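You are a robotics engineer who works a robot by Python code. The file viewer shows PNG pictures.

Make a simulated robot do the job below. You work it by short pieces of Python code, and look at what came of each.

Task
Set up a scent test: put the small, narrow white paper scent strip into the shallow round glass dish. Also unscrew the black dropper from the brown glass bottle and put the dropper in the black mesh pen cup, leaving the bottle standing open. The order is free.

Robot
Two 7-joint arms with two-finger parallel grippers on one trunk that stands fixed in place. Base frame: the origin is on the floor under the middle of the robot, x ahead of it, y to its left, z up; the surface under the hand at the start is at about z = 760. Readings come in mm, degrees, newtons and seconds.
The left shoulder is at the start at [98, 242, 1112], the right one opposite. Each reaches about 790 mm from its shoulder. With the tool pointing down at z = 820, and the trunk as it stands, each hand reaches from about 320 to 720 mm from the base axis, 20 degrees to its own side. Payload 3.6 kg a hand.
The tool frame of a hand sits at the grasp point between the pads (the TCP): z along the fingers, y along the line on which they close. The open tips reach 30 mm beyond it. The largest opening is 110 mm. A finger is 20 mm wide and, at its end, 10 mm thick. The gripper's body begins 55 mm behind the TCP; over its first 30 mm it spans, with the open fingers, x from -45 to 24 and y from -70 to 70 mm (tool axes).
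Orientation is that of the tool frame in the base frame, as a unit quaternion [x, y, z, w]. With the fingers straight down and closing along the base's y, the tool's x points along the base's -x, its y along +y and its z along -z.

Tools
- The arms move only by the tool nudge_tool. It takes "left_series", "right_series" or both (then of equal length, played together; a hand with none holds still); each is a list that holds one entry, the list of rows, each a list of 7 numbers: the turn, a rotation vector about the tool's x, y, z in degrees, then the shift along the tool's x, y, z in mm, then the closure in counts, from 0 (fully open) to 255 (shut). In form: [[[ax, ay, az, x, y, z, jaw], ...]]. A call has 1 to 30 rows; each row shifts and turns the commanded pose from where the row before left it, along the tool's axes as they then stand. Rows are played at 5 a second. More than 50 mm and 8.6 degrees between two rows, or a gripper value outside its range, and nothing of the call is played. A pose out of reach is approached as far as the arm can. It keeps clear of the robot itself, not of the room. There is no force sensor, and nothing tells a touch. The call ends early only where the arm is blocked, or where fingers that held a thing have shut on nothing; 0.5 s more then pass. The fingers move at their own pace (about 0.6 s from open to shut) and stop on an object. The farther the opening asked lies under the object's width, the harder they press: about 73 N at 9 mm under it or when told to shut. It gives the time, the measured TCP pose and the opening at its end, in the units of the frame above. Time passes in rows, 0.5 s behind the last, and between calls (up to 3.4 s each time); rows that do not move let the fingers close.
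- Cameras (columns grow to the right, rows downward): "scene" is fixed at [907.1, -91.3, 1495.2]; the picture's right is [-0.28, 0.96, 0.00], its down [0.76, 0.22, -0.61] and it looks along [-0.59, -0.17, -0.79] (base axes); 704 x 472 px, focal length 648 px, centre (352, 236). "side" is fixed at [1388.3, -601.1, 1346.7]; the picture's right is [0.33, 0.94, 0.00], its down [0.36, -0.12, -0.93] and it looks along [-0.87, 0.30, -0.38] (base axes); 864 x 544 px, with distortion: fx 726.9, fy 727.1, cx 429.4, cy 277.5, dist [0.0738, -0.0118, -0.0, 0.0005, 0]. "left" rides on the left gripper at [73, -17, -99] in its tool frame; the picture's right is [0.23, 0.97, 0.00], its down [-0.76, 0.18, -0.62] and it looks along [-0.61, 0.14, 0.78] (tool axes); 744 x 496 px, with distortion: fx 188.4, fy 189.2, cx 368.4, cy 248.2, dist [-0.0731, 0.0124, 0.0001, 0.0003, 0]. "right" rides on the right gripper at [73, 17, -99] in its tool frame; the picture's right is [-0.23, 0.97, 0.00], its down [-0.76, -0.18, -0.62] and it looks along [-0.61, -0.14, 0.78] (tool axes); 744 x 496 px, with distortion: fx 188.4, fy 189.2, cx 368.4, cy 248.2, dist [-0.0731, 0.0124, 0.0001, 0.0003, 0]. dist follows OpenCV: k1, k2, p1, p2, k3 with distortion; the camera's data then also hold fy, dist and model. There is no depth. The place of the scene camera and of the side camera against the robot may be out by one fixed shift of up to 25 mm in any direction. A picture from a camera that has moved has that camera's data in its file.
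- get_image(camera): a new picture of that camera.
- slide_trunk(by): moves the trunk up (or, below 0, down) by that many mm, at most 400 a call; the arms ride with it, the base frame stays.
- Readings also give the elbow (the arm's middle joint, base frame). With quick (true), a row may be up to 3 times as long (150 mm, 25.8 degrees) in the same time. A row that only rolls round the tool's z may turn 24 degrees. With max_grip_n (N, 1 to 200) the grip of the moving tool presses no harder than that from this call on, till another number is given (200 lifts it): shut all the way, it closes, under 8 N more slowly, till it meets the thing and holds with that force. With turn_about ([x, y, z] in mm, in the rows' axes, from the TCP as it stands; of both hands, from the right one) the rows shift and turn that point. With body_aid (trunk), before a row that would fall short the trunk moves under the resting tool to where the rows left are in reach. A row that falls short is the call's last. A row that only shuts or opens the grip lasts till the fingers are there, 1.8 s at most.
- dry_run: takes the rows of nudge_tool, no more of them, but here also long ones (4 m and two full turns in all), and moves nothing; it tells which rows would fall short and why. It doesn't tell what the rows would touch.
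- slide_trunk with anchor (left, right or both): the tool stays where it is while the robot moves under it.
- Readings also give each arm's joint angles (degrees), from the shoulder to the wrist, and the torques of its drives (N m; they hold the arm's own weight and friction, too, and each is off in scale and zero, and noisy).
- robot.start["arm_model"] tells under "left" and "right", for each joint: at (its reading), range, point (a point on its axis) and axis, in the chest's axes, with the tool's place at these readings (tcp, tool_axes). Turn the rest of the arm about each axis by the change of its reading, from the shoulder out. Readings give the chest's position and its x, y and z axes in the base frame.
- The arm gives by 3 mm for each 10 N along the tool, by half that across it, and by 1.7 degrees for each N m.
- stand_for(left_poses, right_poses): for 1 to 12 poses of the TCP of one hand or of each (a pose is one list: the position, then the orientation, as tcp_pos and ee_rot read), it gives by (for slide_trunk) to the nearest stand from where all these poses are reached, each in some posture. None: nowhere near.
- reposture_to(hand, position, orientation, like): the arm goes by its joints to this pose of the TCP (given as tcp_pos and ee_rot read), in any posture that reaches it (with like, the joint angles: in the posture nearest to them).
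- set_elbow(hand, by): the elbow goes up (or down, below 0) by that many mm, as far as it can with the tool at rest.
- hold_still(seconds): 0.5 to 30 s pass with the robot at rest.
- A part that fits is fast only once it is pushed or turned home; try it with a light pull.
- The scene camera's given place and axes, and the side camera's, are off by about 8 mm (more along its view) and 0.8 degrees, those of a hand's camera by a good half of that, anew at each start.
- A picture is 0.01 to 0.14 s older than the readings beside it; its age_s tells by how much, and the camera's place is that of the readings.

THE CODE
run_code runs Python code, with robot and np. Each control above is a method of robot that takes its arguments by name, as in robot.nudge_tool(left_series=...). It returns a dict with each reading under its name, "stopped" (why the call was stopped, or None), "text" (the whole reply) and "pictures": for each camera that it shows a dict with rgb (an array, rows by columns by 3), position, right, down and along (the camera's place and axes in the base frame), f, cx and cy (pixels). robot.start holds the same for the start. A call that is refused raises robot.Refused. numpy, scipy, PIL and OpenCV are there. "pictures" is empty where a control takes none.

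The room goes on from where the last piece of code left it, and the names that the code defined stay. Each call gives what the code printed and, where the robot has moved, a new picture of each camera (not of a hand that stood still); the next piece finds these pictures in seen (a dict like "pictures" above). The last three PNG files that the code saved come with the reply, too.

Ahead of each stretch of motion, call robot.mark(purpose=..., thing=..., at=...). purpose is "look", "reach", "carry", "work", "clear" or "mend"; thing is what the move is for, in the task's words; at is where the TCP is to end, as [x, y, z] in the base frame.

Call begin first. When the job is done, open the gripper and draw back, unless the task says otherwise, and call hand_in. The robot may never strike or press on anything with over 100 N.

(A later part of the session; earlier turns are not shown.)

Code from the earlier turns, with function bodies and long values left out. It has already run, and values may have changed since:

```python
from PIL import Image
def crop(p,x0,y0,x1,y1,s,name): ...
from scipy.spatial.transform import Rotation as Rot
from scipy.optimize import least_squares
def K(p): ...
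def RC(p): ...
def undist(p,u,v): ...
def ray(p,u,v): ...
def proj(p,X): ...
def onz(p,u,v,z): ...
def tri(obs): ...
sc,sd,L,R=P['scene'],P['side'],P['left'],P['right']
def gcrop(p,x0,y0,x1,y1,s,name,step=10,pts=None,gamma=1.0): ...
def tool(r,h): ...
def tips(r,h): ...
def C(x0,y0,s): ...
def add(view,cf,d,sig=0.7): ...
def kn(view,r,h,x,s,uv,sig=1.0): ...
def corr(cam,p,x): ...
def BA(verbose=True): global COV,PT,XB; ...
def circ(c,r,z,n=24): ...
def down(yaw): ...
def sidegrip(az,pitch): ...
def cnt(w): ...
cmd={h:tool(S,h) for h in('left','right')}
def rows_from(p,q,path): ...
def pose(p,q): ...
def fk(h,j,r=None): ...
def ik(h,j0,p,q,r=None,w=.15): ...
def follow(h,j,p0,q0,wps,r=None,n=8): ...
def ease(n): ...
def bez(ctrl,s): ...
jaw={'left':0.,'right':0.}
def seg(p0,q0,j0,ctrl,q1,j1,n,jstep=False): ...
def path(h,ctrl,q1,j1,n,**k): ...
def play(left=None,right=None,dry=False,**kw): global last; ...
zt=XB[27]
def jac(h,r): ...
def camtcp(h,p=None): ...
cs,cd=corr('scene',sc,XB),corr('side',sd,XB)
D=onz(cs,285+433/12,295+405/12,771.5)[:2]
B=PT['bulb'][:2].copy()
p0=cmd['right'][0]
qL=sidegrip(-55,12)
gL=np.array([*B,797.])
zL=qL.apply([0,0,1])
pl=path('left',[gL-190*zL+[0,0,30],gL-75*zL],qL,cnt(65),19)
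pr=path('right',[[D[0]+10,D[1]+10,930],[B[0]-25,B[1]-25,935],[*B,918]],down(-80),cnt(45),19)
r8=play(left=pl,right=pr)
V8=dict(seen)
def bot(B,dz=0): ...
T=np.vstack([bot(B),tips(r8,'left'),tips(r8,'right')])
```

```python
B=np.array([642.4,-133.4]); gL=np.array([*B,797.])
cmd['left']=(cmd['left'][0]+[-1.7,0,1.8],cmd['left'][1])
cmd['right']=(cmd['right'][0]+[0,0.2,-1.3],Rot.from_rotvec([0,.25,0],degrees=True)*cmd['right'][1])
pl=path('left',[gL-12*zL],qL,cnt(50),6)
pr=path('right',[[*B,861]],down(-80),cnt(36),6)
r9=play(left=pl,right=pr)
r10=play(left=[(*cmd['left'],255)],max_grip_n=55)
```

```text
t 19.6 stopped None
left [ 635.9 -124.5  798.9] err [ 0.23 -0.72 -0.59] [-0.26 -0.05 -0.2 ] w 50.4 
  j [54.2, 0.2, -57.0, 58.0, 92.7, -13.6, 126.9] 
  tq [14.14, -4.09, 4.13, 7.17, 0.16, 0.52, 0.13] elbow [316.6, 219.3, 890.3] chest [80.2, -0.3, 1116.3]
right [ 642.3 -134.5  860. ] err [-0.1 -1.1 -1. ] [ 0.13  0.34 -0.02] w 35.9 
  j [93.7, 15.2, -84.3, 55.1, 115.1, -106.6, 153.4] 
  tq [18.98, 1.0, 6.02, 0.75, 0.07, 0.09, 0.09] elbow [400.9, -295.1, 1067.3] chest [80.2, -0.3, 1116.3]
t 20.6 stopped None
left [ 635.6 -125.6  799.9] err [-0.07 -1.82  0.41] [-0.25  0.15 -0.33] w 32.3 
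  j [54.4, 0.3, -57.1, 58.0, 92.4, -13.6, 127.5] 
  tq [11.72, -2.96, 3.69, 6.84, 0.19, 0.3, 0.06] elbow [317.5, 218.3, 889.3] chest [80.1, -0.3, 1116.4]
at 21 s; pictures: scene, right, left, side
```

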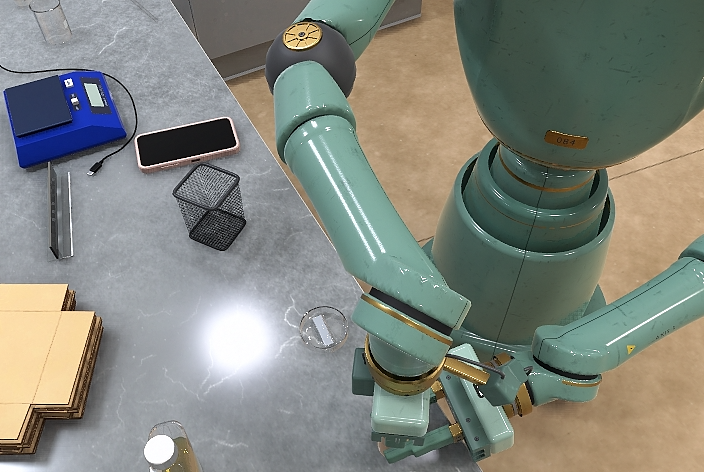

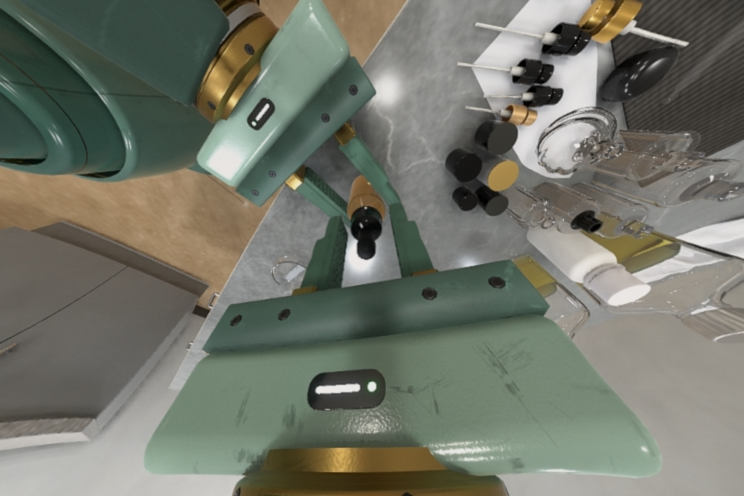

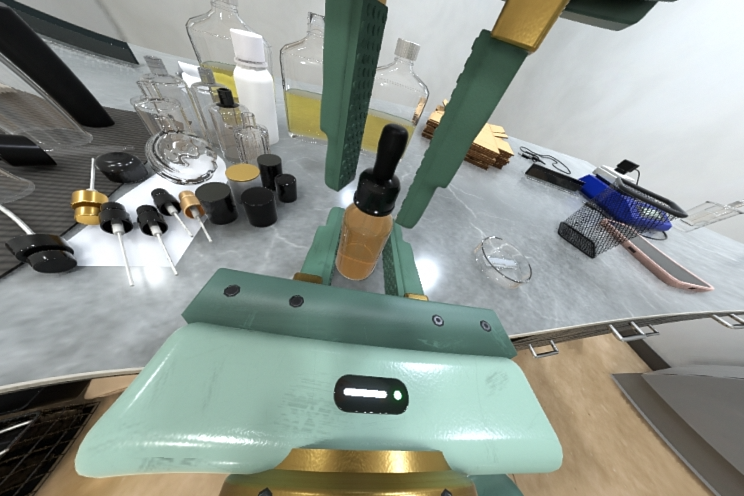

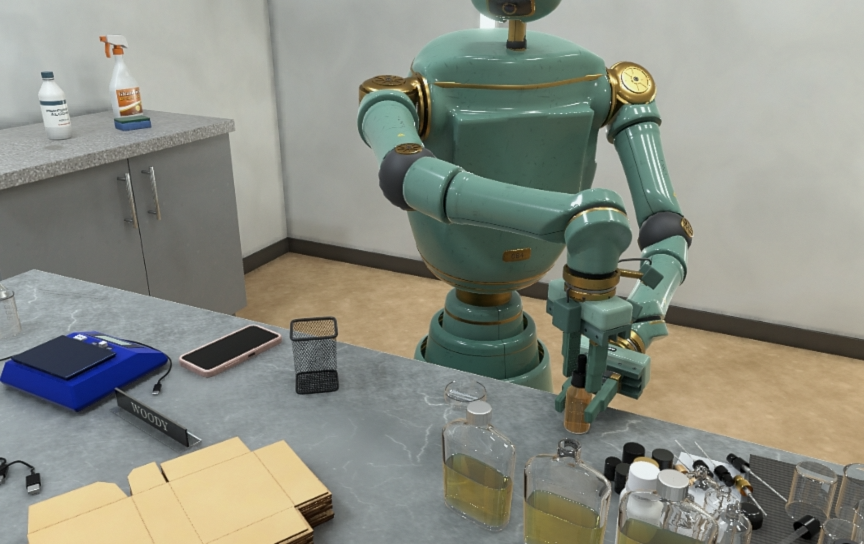

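```python
V10=dict(seen); tr,qr=camtcp('right'); print(tr,camtcp('left')[0])
T=np.vstack([bot(tr[:2],1.2)[32:]])
gcrop(V10['right'],315,165,425,275,9,'a.png',pts=proj(corr('right',V10['right'],XB),T),gamma=.7)
gcrop(V10['left'],300,110,450,290,6,'b.png',gamma=.7)
gcrop(V10['side'],545,335,625,440,9,'c.png',pts=proj(cd,bot(B,1.2)),gamma=.7)
```

```text
[ 643.65 -132.58  861.18] [ 636.27 -125.59  799.84]
at 21 s; pictures: a.png, b.png, c.png
```

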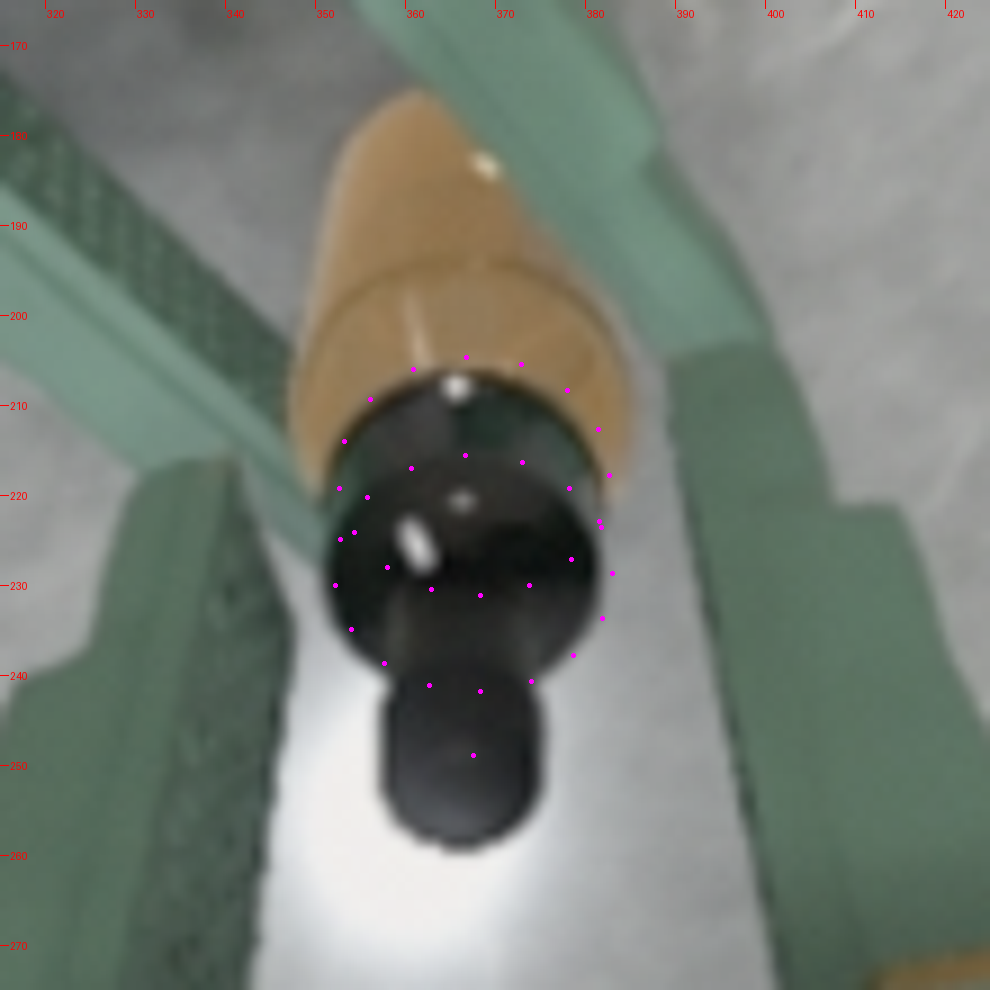

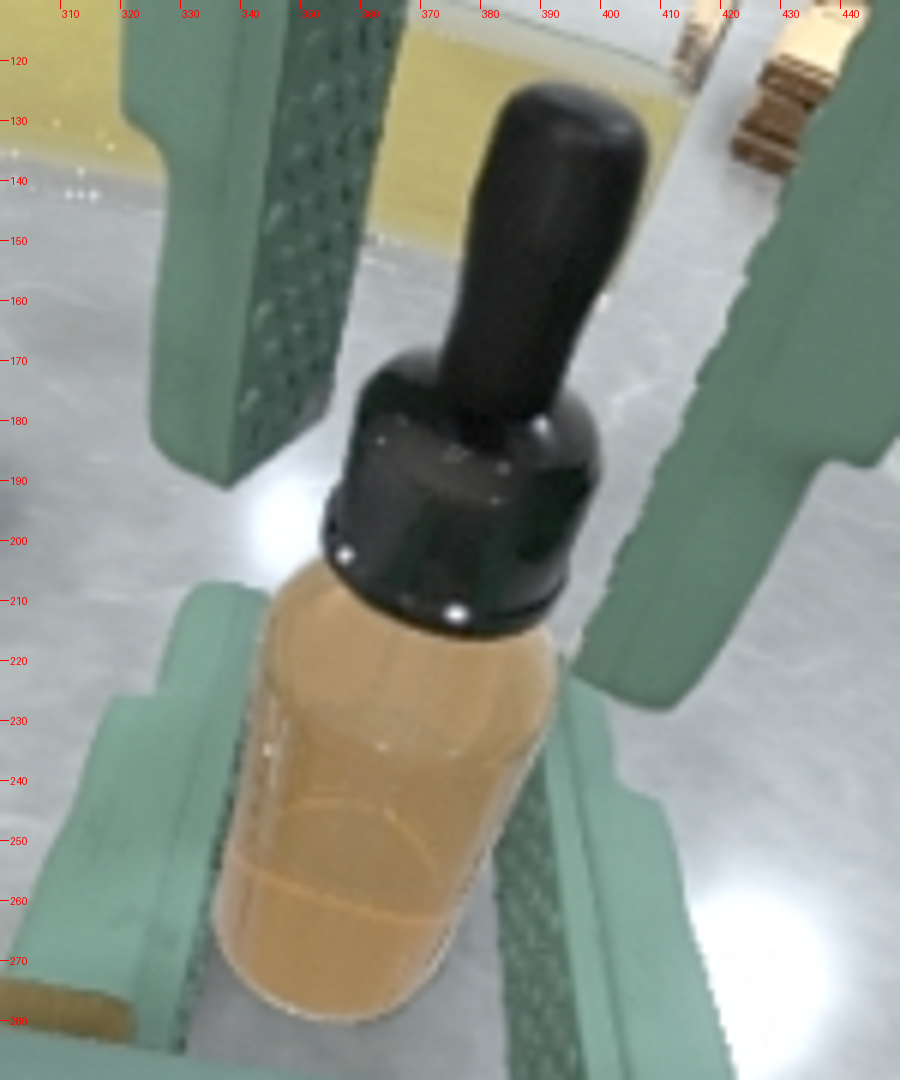

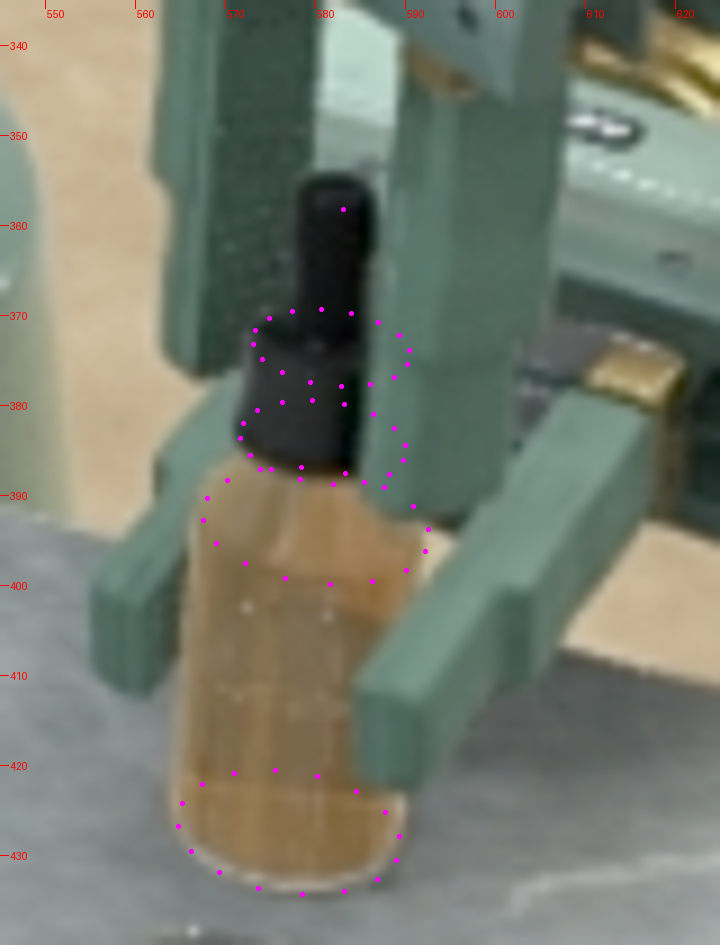

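```python
p,q=cmd['right']; p=p+q.apply([-0.6,-0.6,0])
robot.mark(purpose='work',thing='black dropper',at=[float(B[0]),float(B[1]),863.])
r11=play(right=[(p,q,cnt(30)),(p,q,255)],max_grip_n=50)
def twist(angles,pitch):
    p,q=cmd['right']; out=[]; a=0
    for d in angles:
        a+=d; out.append((p+q.apply([0,0,-pitch*a/360]),q*Rot.from_euler('z',-a,degrees=True),255))
    return out
try: r12=play(right=twist([6,12,16,18,20,20,20,20,18,10],2.7))
except robot.Refused as ex: print('refused',ex)
```

```text
t 21.6 stopped None
right [ 642.1 -135.2  860.3] err [ 0.19 -1.1  -0.7 ] [ 0.26 -0.22  0.07] w 22.5 
  j [93.6, 15.8, -84.2, 56.1, 114.7, -106.1, 153.6] 
  tq [18.19, 0.11, 5.48, -0.17, -0.1, -0.02, 0.04] elbow [403.4, -297.6, 1065.5] chest [79.7, -0.3, 1116.4]
t 24.0 stopped None
right [ 642.2 -134.7  863. ] err [ 0.29 -0.6   0.8 ] [-0.24  0.1   0.18] w 22.4 
  j [85.8, 13.4, -66.2, 55.6, 105.5, -119.0, -2.4] 
  tq [17.04, 0.19, 5.56, 2.42, 0.08, 0.24, 0.02] elbow [398.8, -289.2, 1032.9] chest [79.9, -0.3, 1116.4]
at 24 s; pictures: scene, right, side
```

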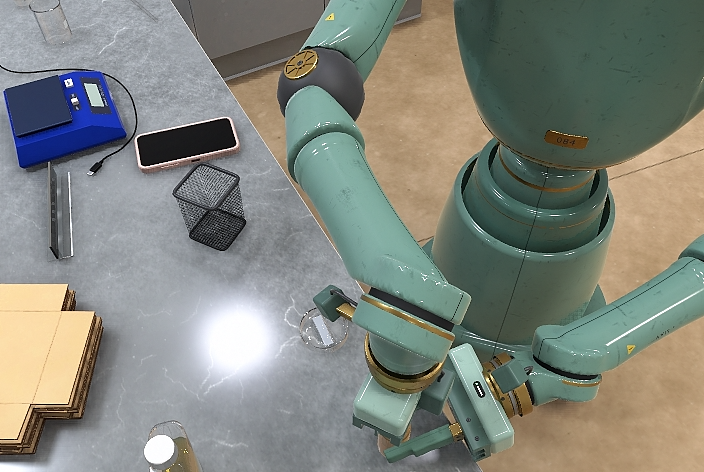

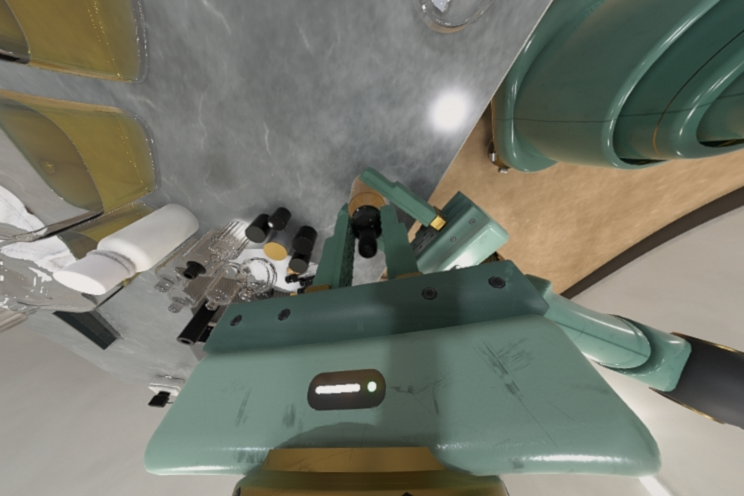

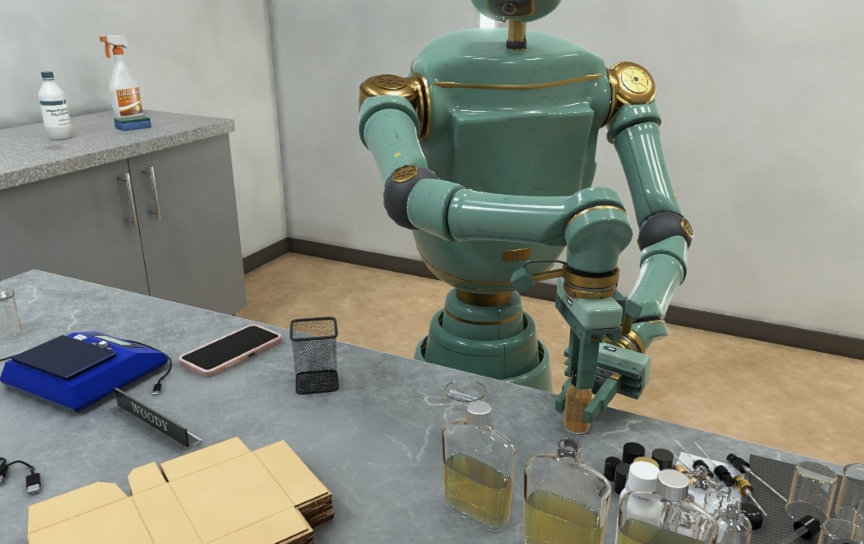

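```python
def img(c): return robot.get_image(camera=c)['pictures'][c]
L12=img('left'); print(camtcp('right')[0],camtcp('left',L12)[0],r12['left_tcp_pos'],r12['left_joint torques'])
def pair(ps,box,s,name,gamma=.7):
    ims=[]
    for p in ps:
        gcrop(p,*box,s,'/tmp/t.bmp',gamma=gamma); ims.append(np.array(Image.open('/tmp/t.bmp')))
    Image.fromarray(np.hstack(ims)).save(name)
pair([V10['left'],L12],(320,105,430,290),6,'a.png')
print([l for l in r12['text'].split('\n') if 'allow' in l])
```

```text
[ 641.38 -133.95  862.62] [ 635.39 -123.53  799.12] [635.4, -125.4, 799.7] [11.95, -3.98, 3.41, 7.04, 0.15, 0.29, 0.18]
["right joints allow a turn about the tool's z of: [180.0, -170.0]"]
at 24 s; pictures: a.png
```

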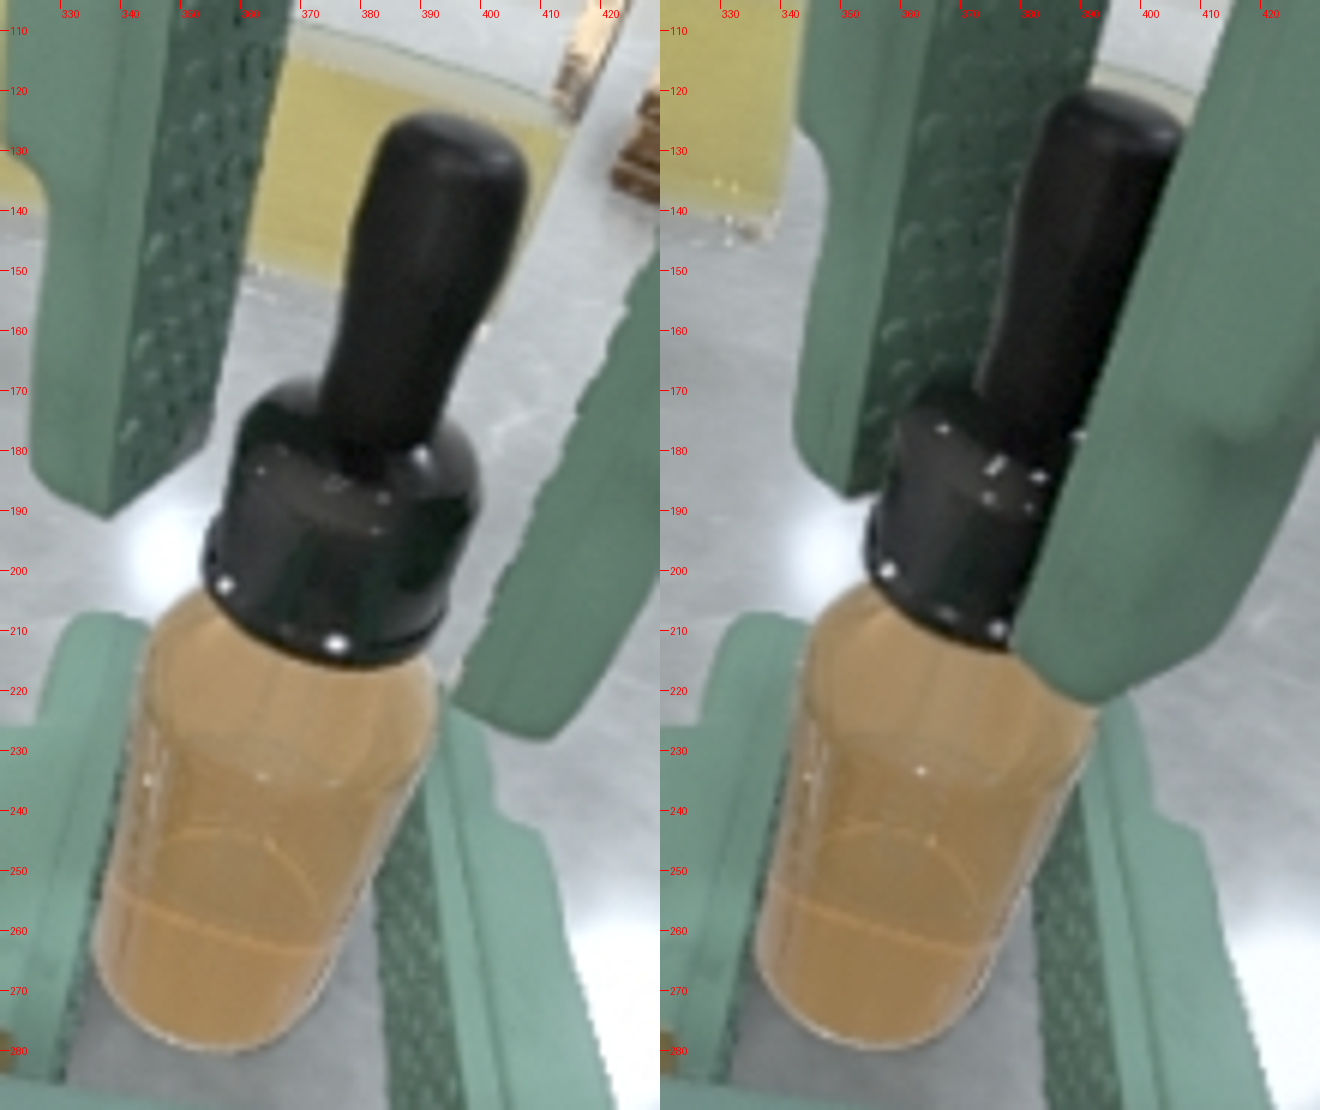

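```python
pr=twist([10,18,20,20,20,20,20,20,14],3.8)
p,q,_=pr[-1]; pr+=[(p+[0,0,2.5],q,255)]
r13=play(right=pr); L13=img('left'); print(camtcp('left',L13)[0],r13['left_tcp_pos'],r13['left_joint torques'])
pair([V10['left'],L12,L13],(320,100,430,290),5,'a.png')
```

```text
t 26.5 stopped None
right [ 643.3 -134.   864.5] err [ 1.39  0.1  -1.91] [-0.14 -0.22  0.1 ] w 22.4 
  j [80.7, 10.6, -53.3, 56.0, 98.7, -127.7, -162.2] 
  tq [20.23, -0.33, 5.73, 4.49, 0.35, 0.18, 0.09] elbow [394.0, -274.8, 1012.4] chest [80.2, -0.4, 1116.3]
[ 634.8  -125.24  800.79] [635.2, -125.5, 799.7] [11.1, -2.79, 2.93, 6.42, 0.07, 0.02, 0.07]
at 26 s; pictures: scene, right, side, a.png
```

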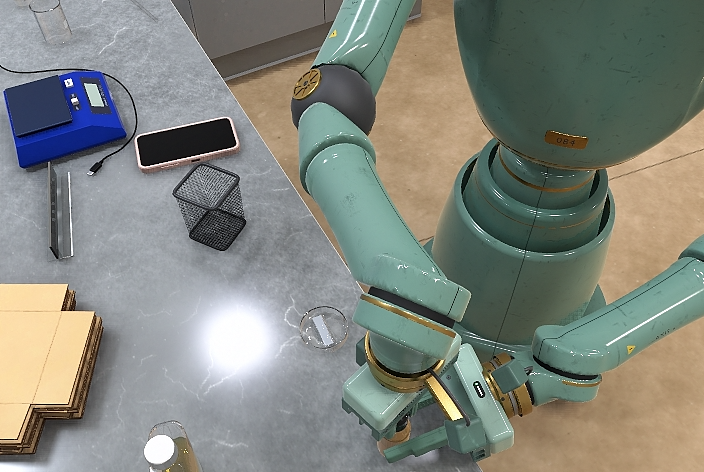

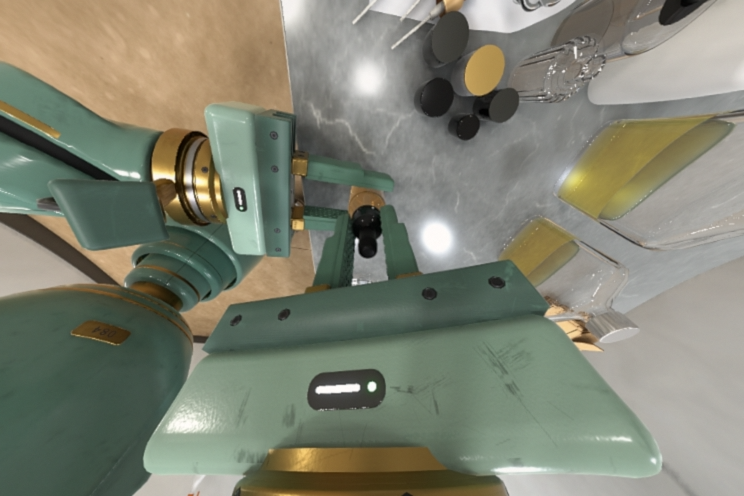

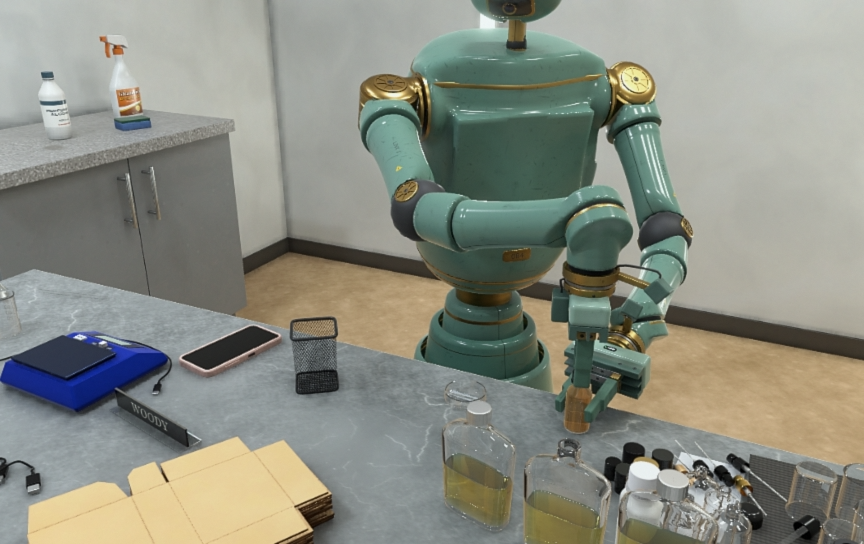

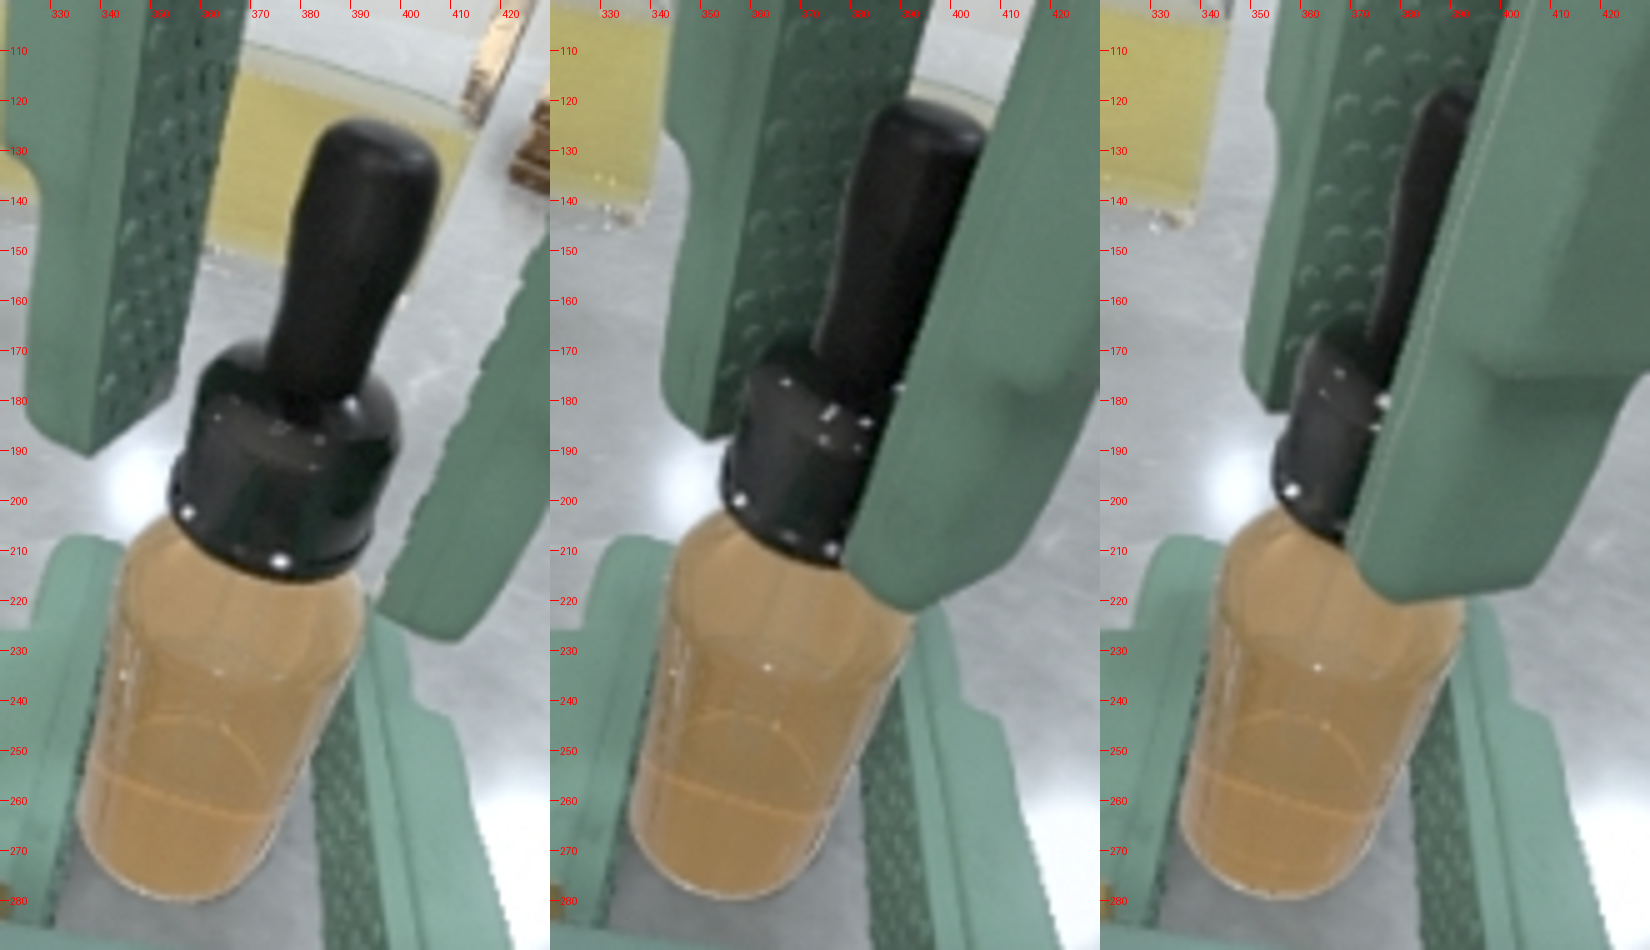

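```python
p,q=cmd['right']; p=p+[0,0,-2.7]
pr=[(p,q,cnt(34)),(p,q,cnt(34))]; a=0
for d in [10,20]+[23.5]*11+[20,11.5]:
    a+=d; pr.append((p,q*Rot.from_euler('z',a,degrees=True),cnt(34)))
print(a)
r14=play(right=pr)
r15=play(right=[(*cmd['right'],255)])
pr=twist([10,18,20,20,20,20,20,20,12],3.2+4.5)
r16=play(right=pr); L16=img('left'); print(r16['left_tcp_pos'],r16['left_joint torques'])
pair([L12,L13,L16],(320,100,430,290),5,'a.png')
```

```text
320.0
t 30.5 stopped None
right [ 641.5 -133.4  863.1] err [-0.41  0.7  -0.61] [ 0.03 -0.32  0.18] w 34.4 
  j [93.0, 15.7, -82.5, 56.5, 113.8, -107.6, 152.5] 
  tq [18.19, 1.43, 6.4, 0.55, 0.0, 0.11, 0.05] elbow [400.2, -296.4, 1062.3] chest [80.0, -0.3, 1116.3]
t 31.4 stopped None
right [ 642.  -133.7  863.6] err [ 0.09  0.4  -0.11] [ 0.18 -0.14  0.09] w 22.4 
  j [93.0, 15.6, -82.4, 56.0, 114.1, -107.7, 152.3] 
  tq [18.52, -0.16, 5.58, 0.23, -0.01, 0.09, 0.05] elbow [402.1, -300.6, 1066.3] chest [79.8, -0.2, 1116.4]
t 33.6 stopped None
right [ 642.8 -135.   866.4] err [ 0.89 -0.9  -0.73] [0.17 0.15 0.13] w 22.4 
  j [85.5, 13.3, -64.4, 55.8, 105.4, -120.4, -4.0] 
  tq [18.72, -0.54, 5.61, 2.24, 0.04, -0.12, 0.05] elbow [398.4, -291.6, 1030.9] chest [80.0, -0.3, 1116.3]
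[635.8, -124.5, 798.6] [12.32, -3.56, 3.02, 6.69, 0.14, 0.26, 0.17]
at 34 s; pictures: scene, right, side, a.png
```

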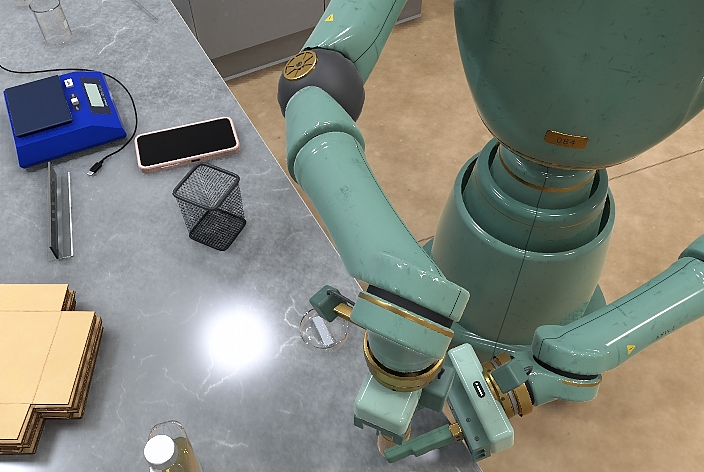

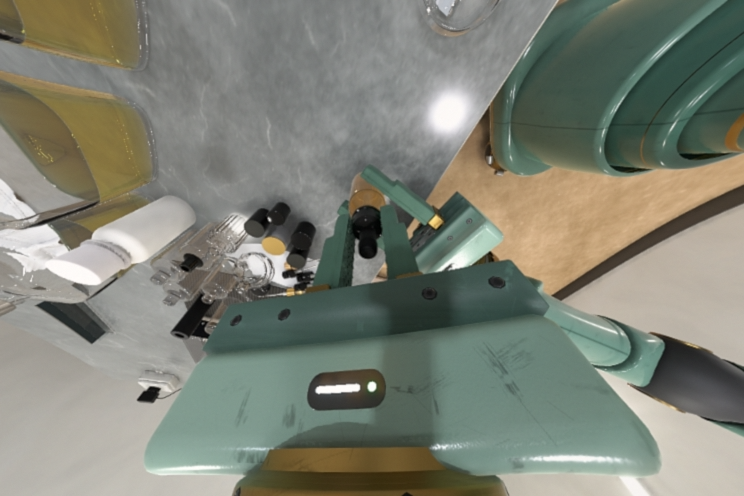

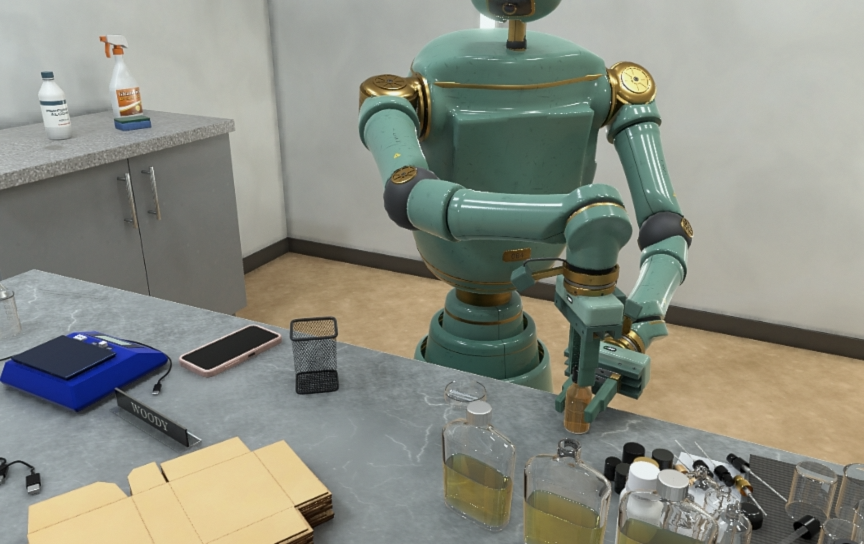

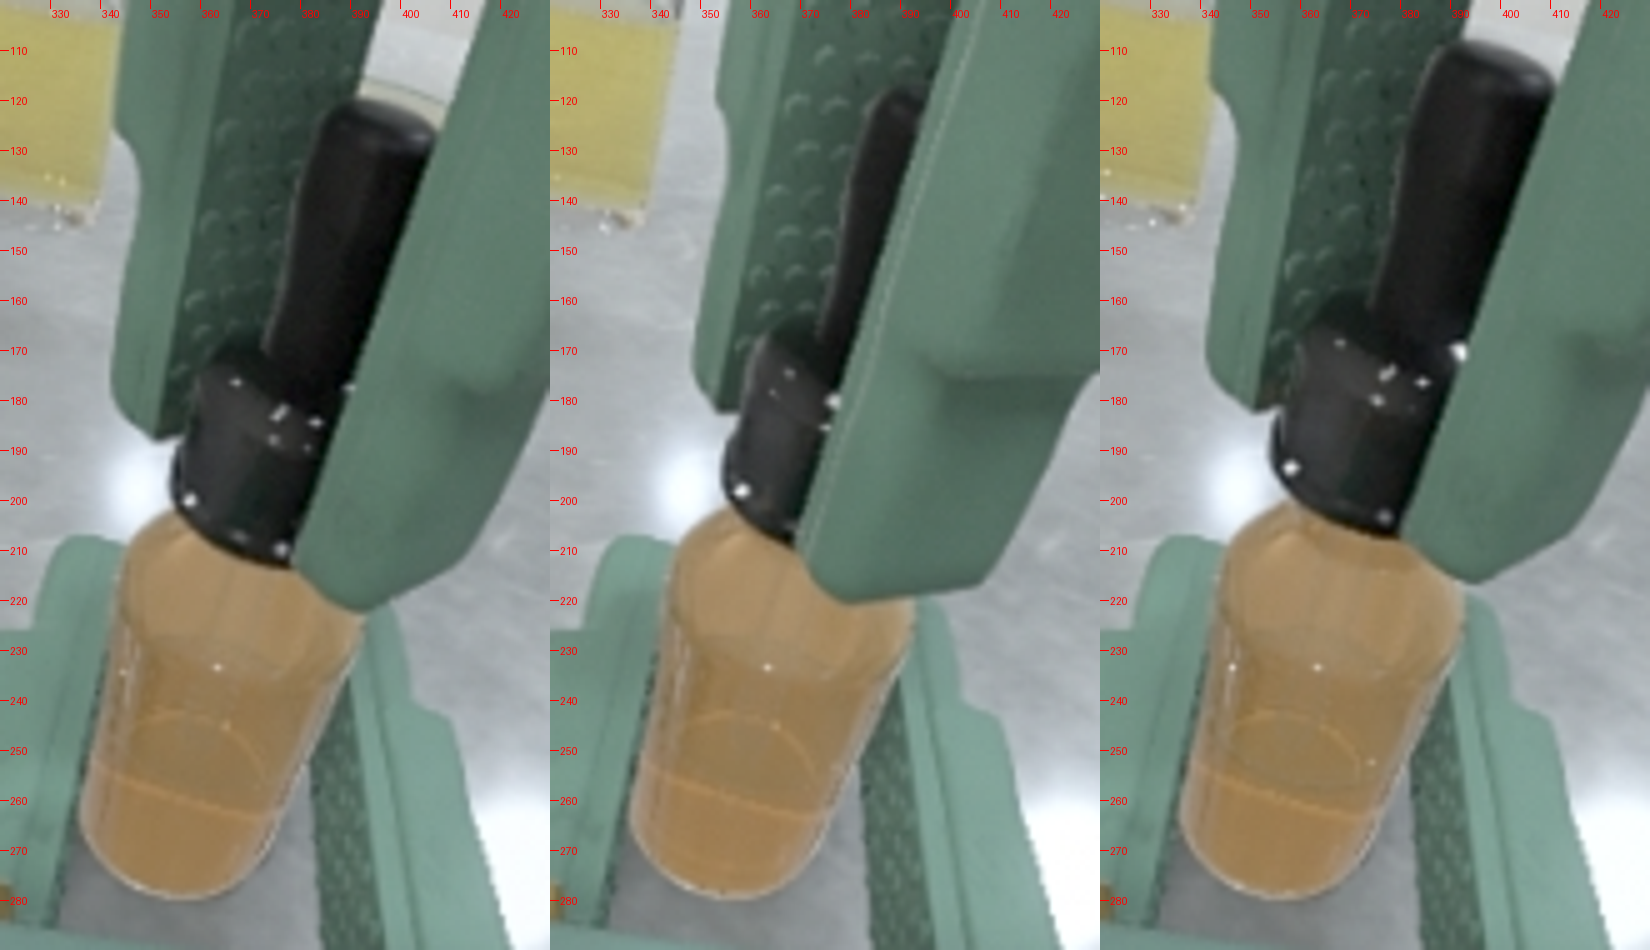

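```python
p,q=cmd['right']
robot.mark(purpose='work',thing='black dropper',at=[float(B[0]),float(B[1]),958.])
r17=play(right=[(p+[0,0,2.5],q,255),(p+[0,0,6],q,255)]); print(r17['left_tcp_pos'],r17['left_joint torques'])
L17=img('left')
if r17['right_tcp_pos'][2]>p[2]+6-2 and r17['left_tcp_pos'][2]<800.6:
    r18=play(right=path('right',[[p[0],p[1],958]],q,255,9)); L18=img('left')
    pair([L17,L18],(300,0,480,290),4,'a.png')
else: pair([L16,L17],(320,90,430,290),5,'a.png')
```

```text
t 34.4 stopped None
right [ 641.8 -134.7  872.6] err [-0.11 -0.6  -0.53] [ 0.26  0.23 -0.03] w 22.4 
  j [86.0, 13.4, -64.4, 56.2, 106.2, -121.2, -3.0] 
  tq [18.72, 0.57, 5.22, 2.39, 0.09, -0.05, 0.14] elbow [398.1, -286.3, 1036.4] chest [79.9, -0.2, 1116.3]
[635.7, -124.5, 798.7] [12.29, -3.01, 3.2, 6.52, 0.08, 0.3, 0.2]
t 36.6 stopped None
right [ 643.7 -135.7  958.8] err [ 1.79 -1.6   0.8 ] [ 0.26  0.23 -0.03] w 22.4 
  j [95.2, 13.9, -65.3, 57.0, 119.8, -132.3, 5.7] 
  tq [18.65, 0.57, 5.5, 1.53, 0.1, -0.07, 0.07] elbow [405.9, -289.8, 1083.7] chest [80.0, -0.4, 1116.3]
at 37 s; pictures: scene, right, side, a.png
```

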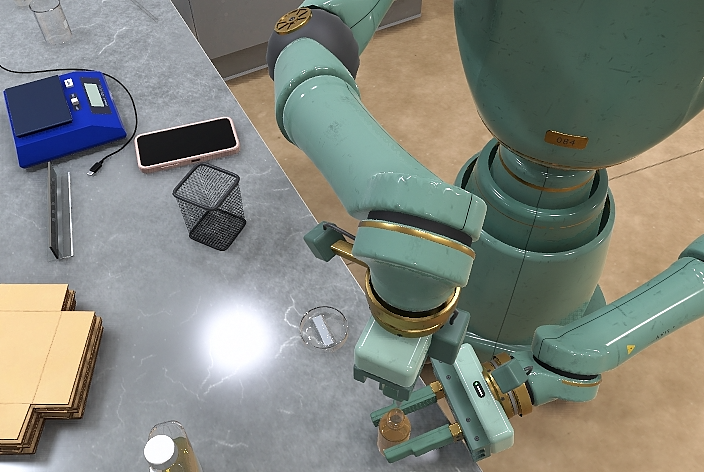

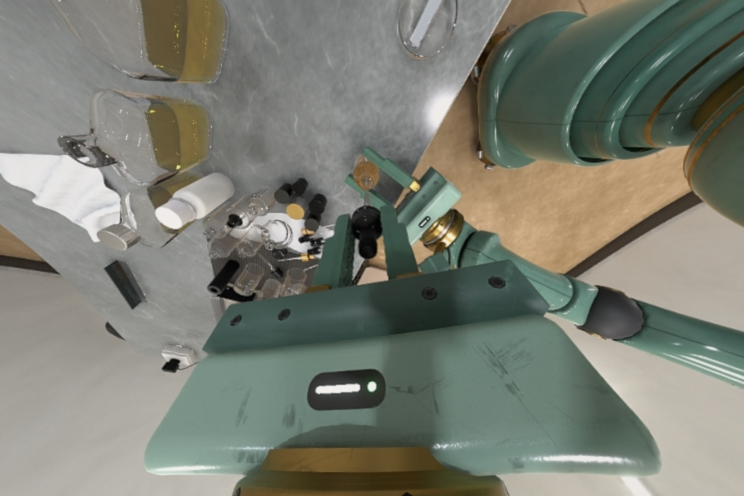

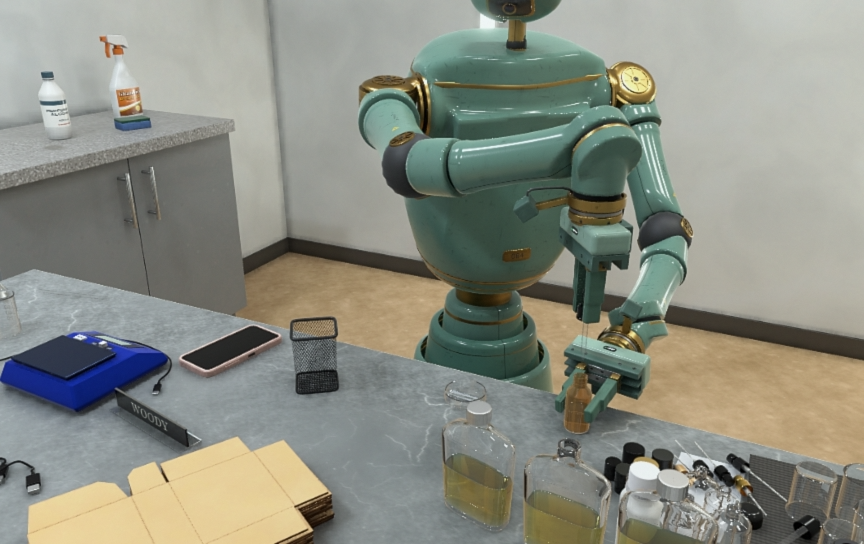

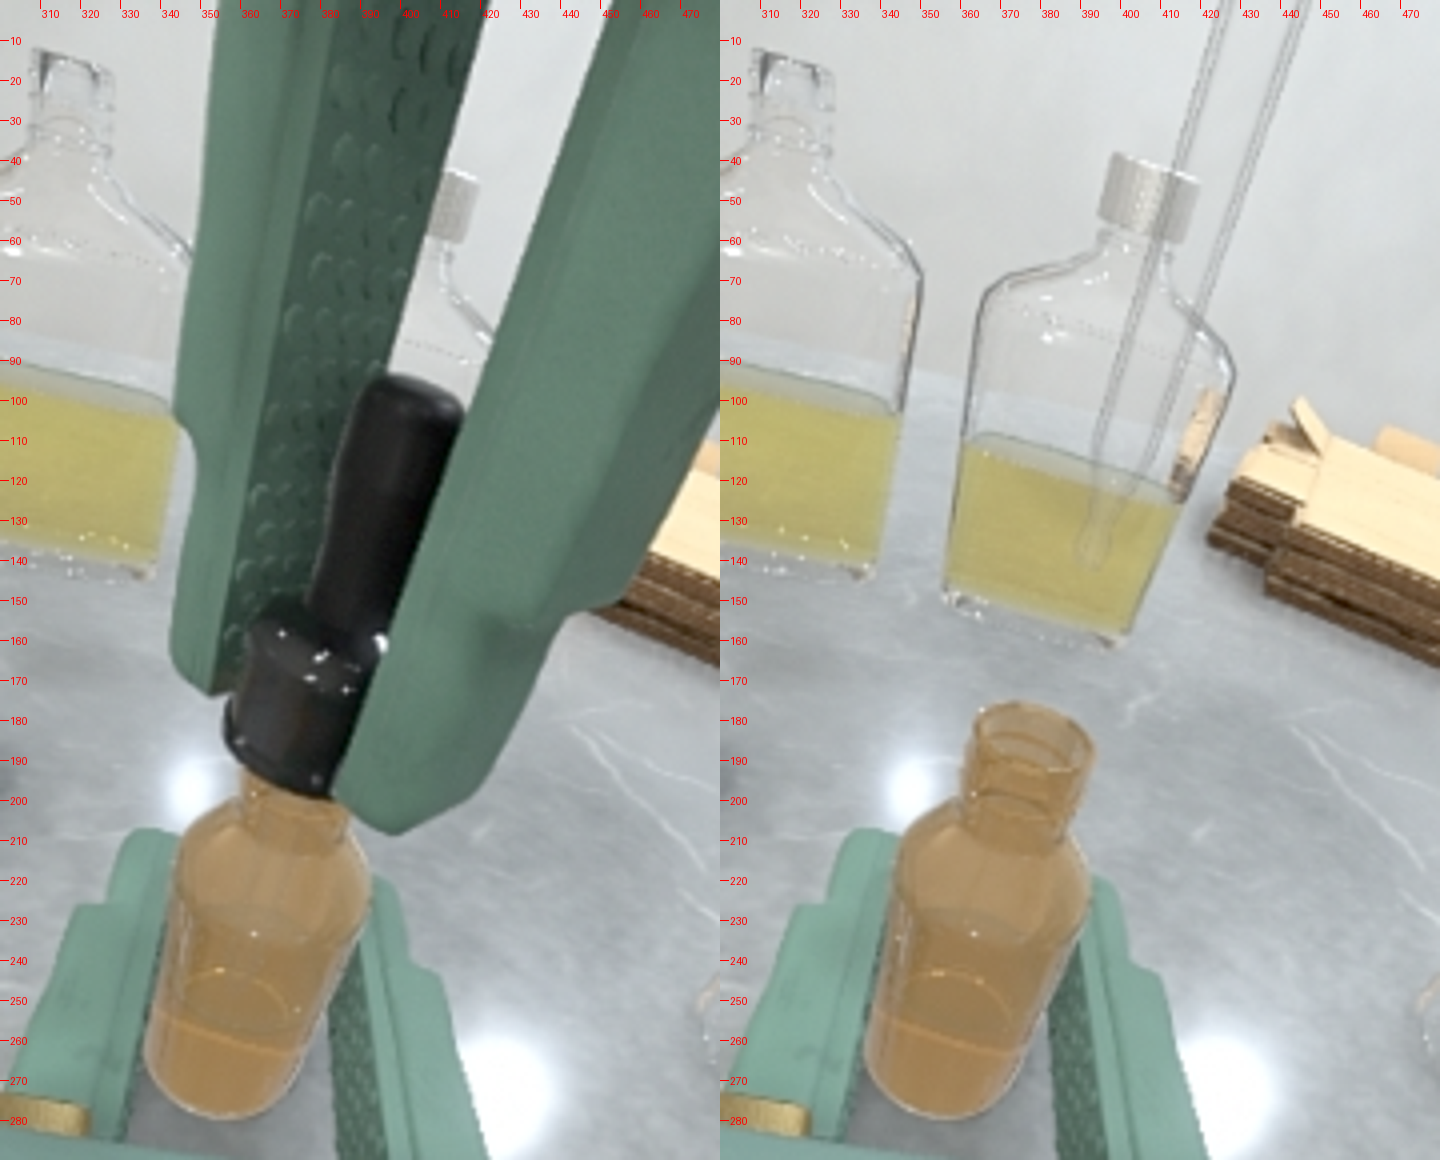

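```python
V18=dict(seen)
cl18=corr('left',L18,XB)
for z in (835,840,860,862,864,866): print(z,proj(cl18,[642,-134,z]))
# fit rounded square to cup rim
def rsq(c,a,rr,yaw,z,n=40):
    pts=[]
    for k in range(4):
        Rk=Rot.from_euler('z',yaw+90*k,degrees=True)
        for s in np.linspace(-(a-rr),a-rr,n): pts.append(Rk.apply([a,s,0]))
        for t in np.linspace(0,np.pi/2,n//2): pts.append(Rk.apply([a-rr+rr*np.cos(t),a-rr+rr*np.sin(t),0]))
    return np.array(pts)+[c[0],c[1],z]
rim=[(cs,[C(150,140,7)(*p) for p in[(250,270),(200,328),(300,212),(420,182),(500,210),(570,235),(580,335),(530,398),(490,447),(350,460),(280,432),(220,408),(167,374),(357,168),(620,265),(435,484)]]),
(cd,[C(270,300,6)(*p) for p in[(200,118),(260,113),(330,108),(394,140),(398,190),(330,225),(260,231),(190,237),(129,200),(130,155)]]),
(corr('right',R,XB),[C(290,120,5)(*p) for p in[(150,230),(163,310),(230,370),(310,366),(363,310),(175,165)]])]
def f(x):
    W=rsq(x[:2],*x[2:]); out=[]
    for p,uv in rim:
        U=proj(p,W); A=U; Bq=np.roll(U,-1,0); dd=Bq-A
        for u in uv:
            t=np.clip(((u-A)*dd).sum(1)/((dd*dd).sum(1)+1e-9),0,1); out.append(np.linalg.norm(A+t[:,None]*dd-u,axis=1).min())
    return out
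s=least_squares(f,[411,-448,32,7,-17,850]); print(s.x,np.abs(s.fun).max()); CUP=s.x
W=rsq(CUP[:2],*CUP[2:],n=8)
gcrop(V18['scene'],150,140,270,270,7,'a.png',pts=proj(cs,W))
gcrop(V18['side'],545,290,625,440,7,'b.png',pts=proj(cd,[[643,-134.5,z] for z in(863.5,928.5)]))
```

```text
835 [380.8  192.59]
840 [383.21 185.22]
860 [394.71 150.21]
862 [396.05 146.14]
864 [397.43 141.95]
866 [398.86 137.63]
[ 410.7  -448.13   32.45    8.23   -9.68  850.67] 0.4126014673328399
at 37 s; pictures: a.png, b.png
```

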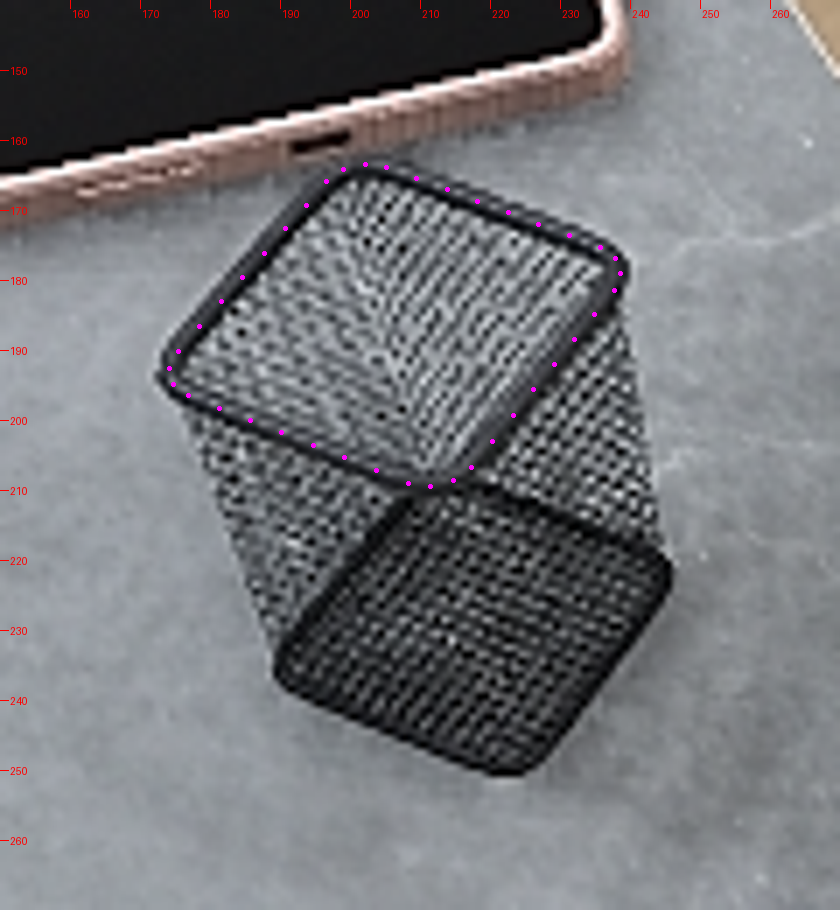

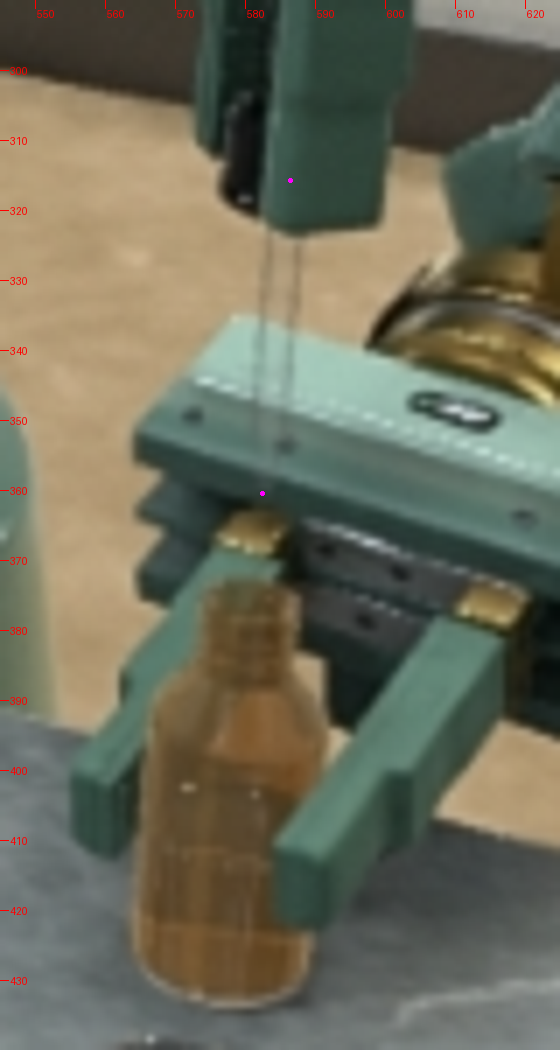

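```python
cmd['right']=(cmd['right'][0]+[0.4,-0.5,0],cmd['right'][1])
p,q=cmd['right']; c=CUP[:2]; qc=down(35.3)
u=(c-p[:2])/np.linalg.norm(c-p[:2])
pr=path('right',[[*(p[:2]+100*u),985],[*(c-40*u),1000],[*c,1000],[*c,985],[*c,960],[*c,895]],qc,255,16)
for P_,_,_ in pr: print(np.round(np.linalg.norm(P_[:2]-c)),np.round(P_[2]-95),end=' | ')
ok=all(P_[2]-95>866 or np.linalg.norm(P_[:2]-c)<15 or np.linalg.norm(P_[:2]-c)>100 for P_,_,_ in pr)
t=play(right=pr+[(np.array([*c,857]),qc,255)],dry=True); print(ok,t)
if ok and 'every row' in t:
    robot.mark(purpose='carry',thing='black dropper',at=[float(c[0]),float(c[1]),858.])
    r19=play(right=pr)
```

```text
381.0 865.0 | 363.0 869.0 | 337.0 874.0 | 301.0 879.0 | 265.0 884.0 | 230.0 887.0 | 194.0 891.0 | 158.0 893.0 | 122.0 895.0 | 86.0 896.0 | 50.0 895.0 | 15.0 886.0 | 1.0 854.0 | 0.0 827.0 | 0.0 809.0 | 0.0 800.0 | True every row is in reach
t 40.2 stopped None
right [ 410.8 -448.5  893.9] err [ 0.1  -0.37 -1.1 ] [0.29 0.21 0.08] w 22.4 
  j [83.7, 87.2, -75.8, 113.8, 120.3, -104.1, 23.8] 
  tq [7.5, 4.46, 7.27, -0.05, -0.01, 0.05, 0.03] elbow [142.3, -549.9, 1105.0] chest [79.8, -0.5, 1116.3]
at 40 s; pictures: scene, right, side
```

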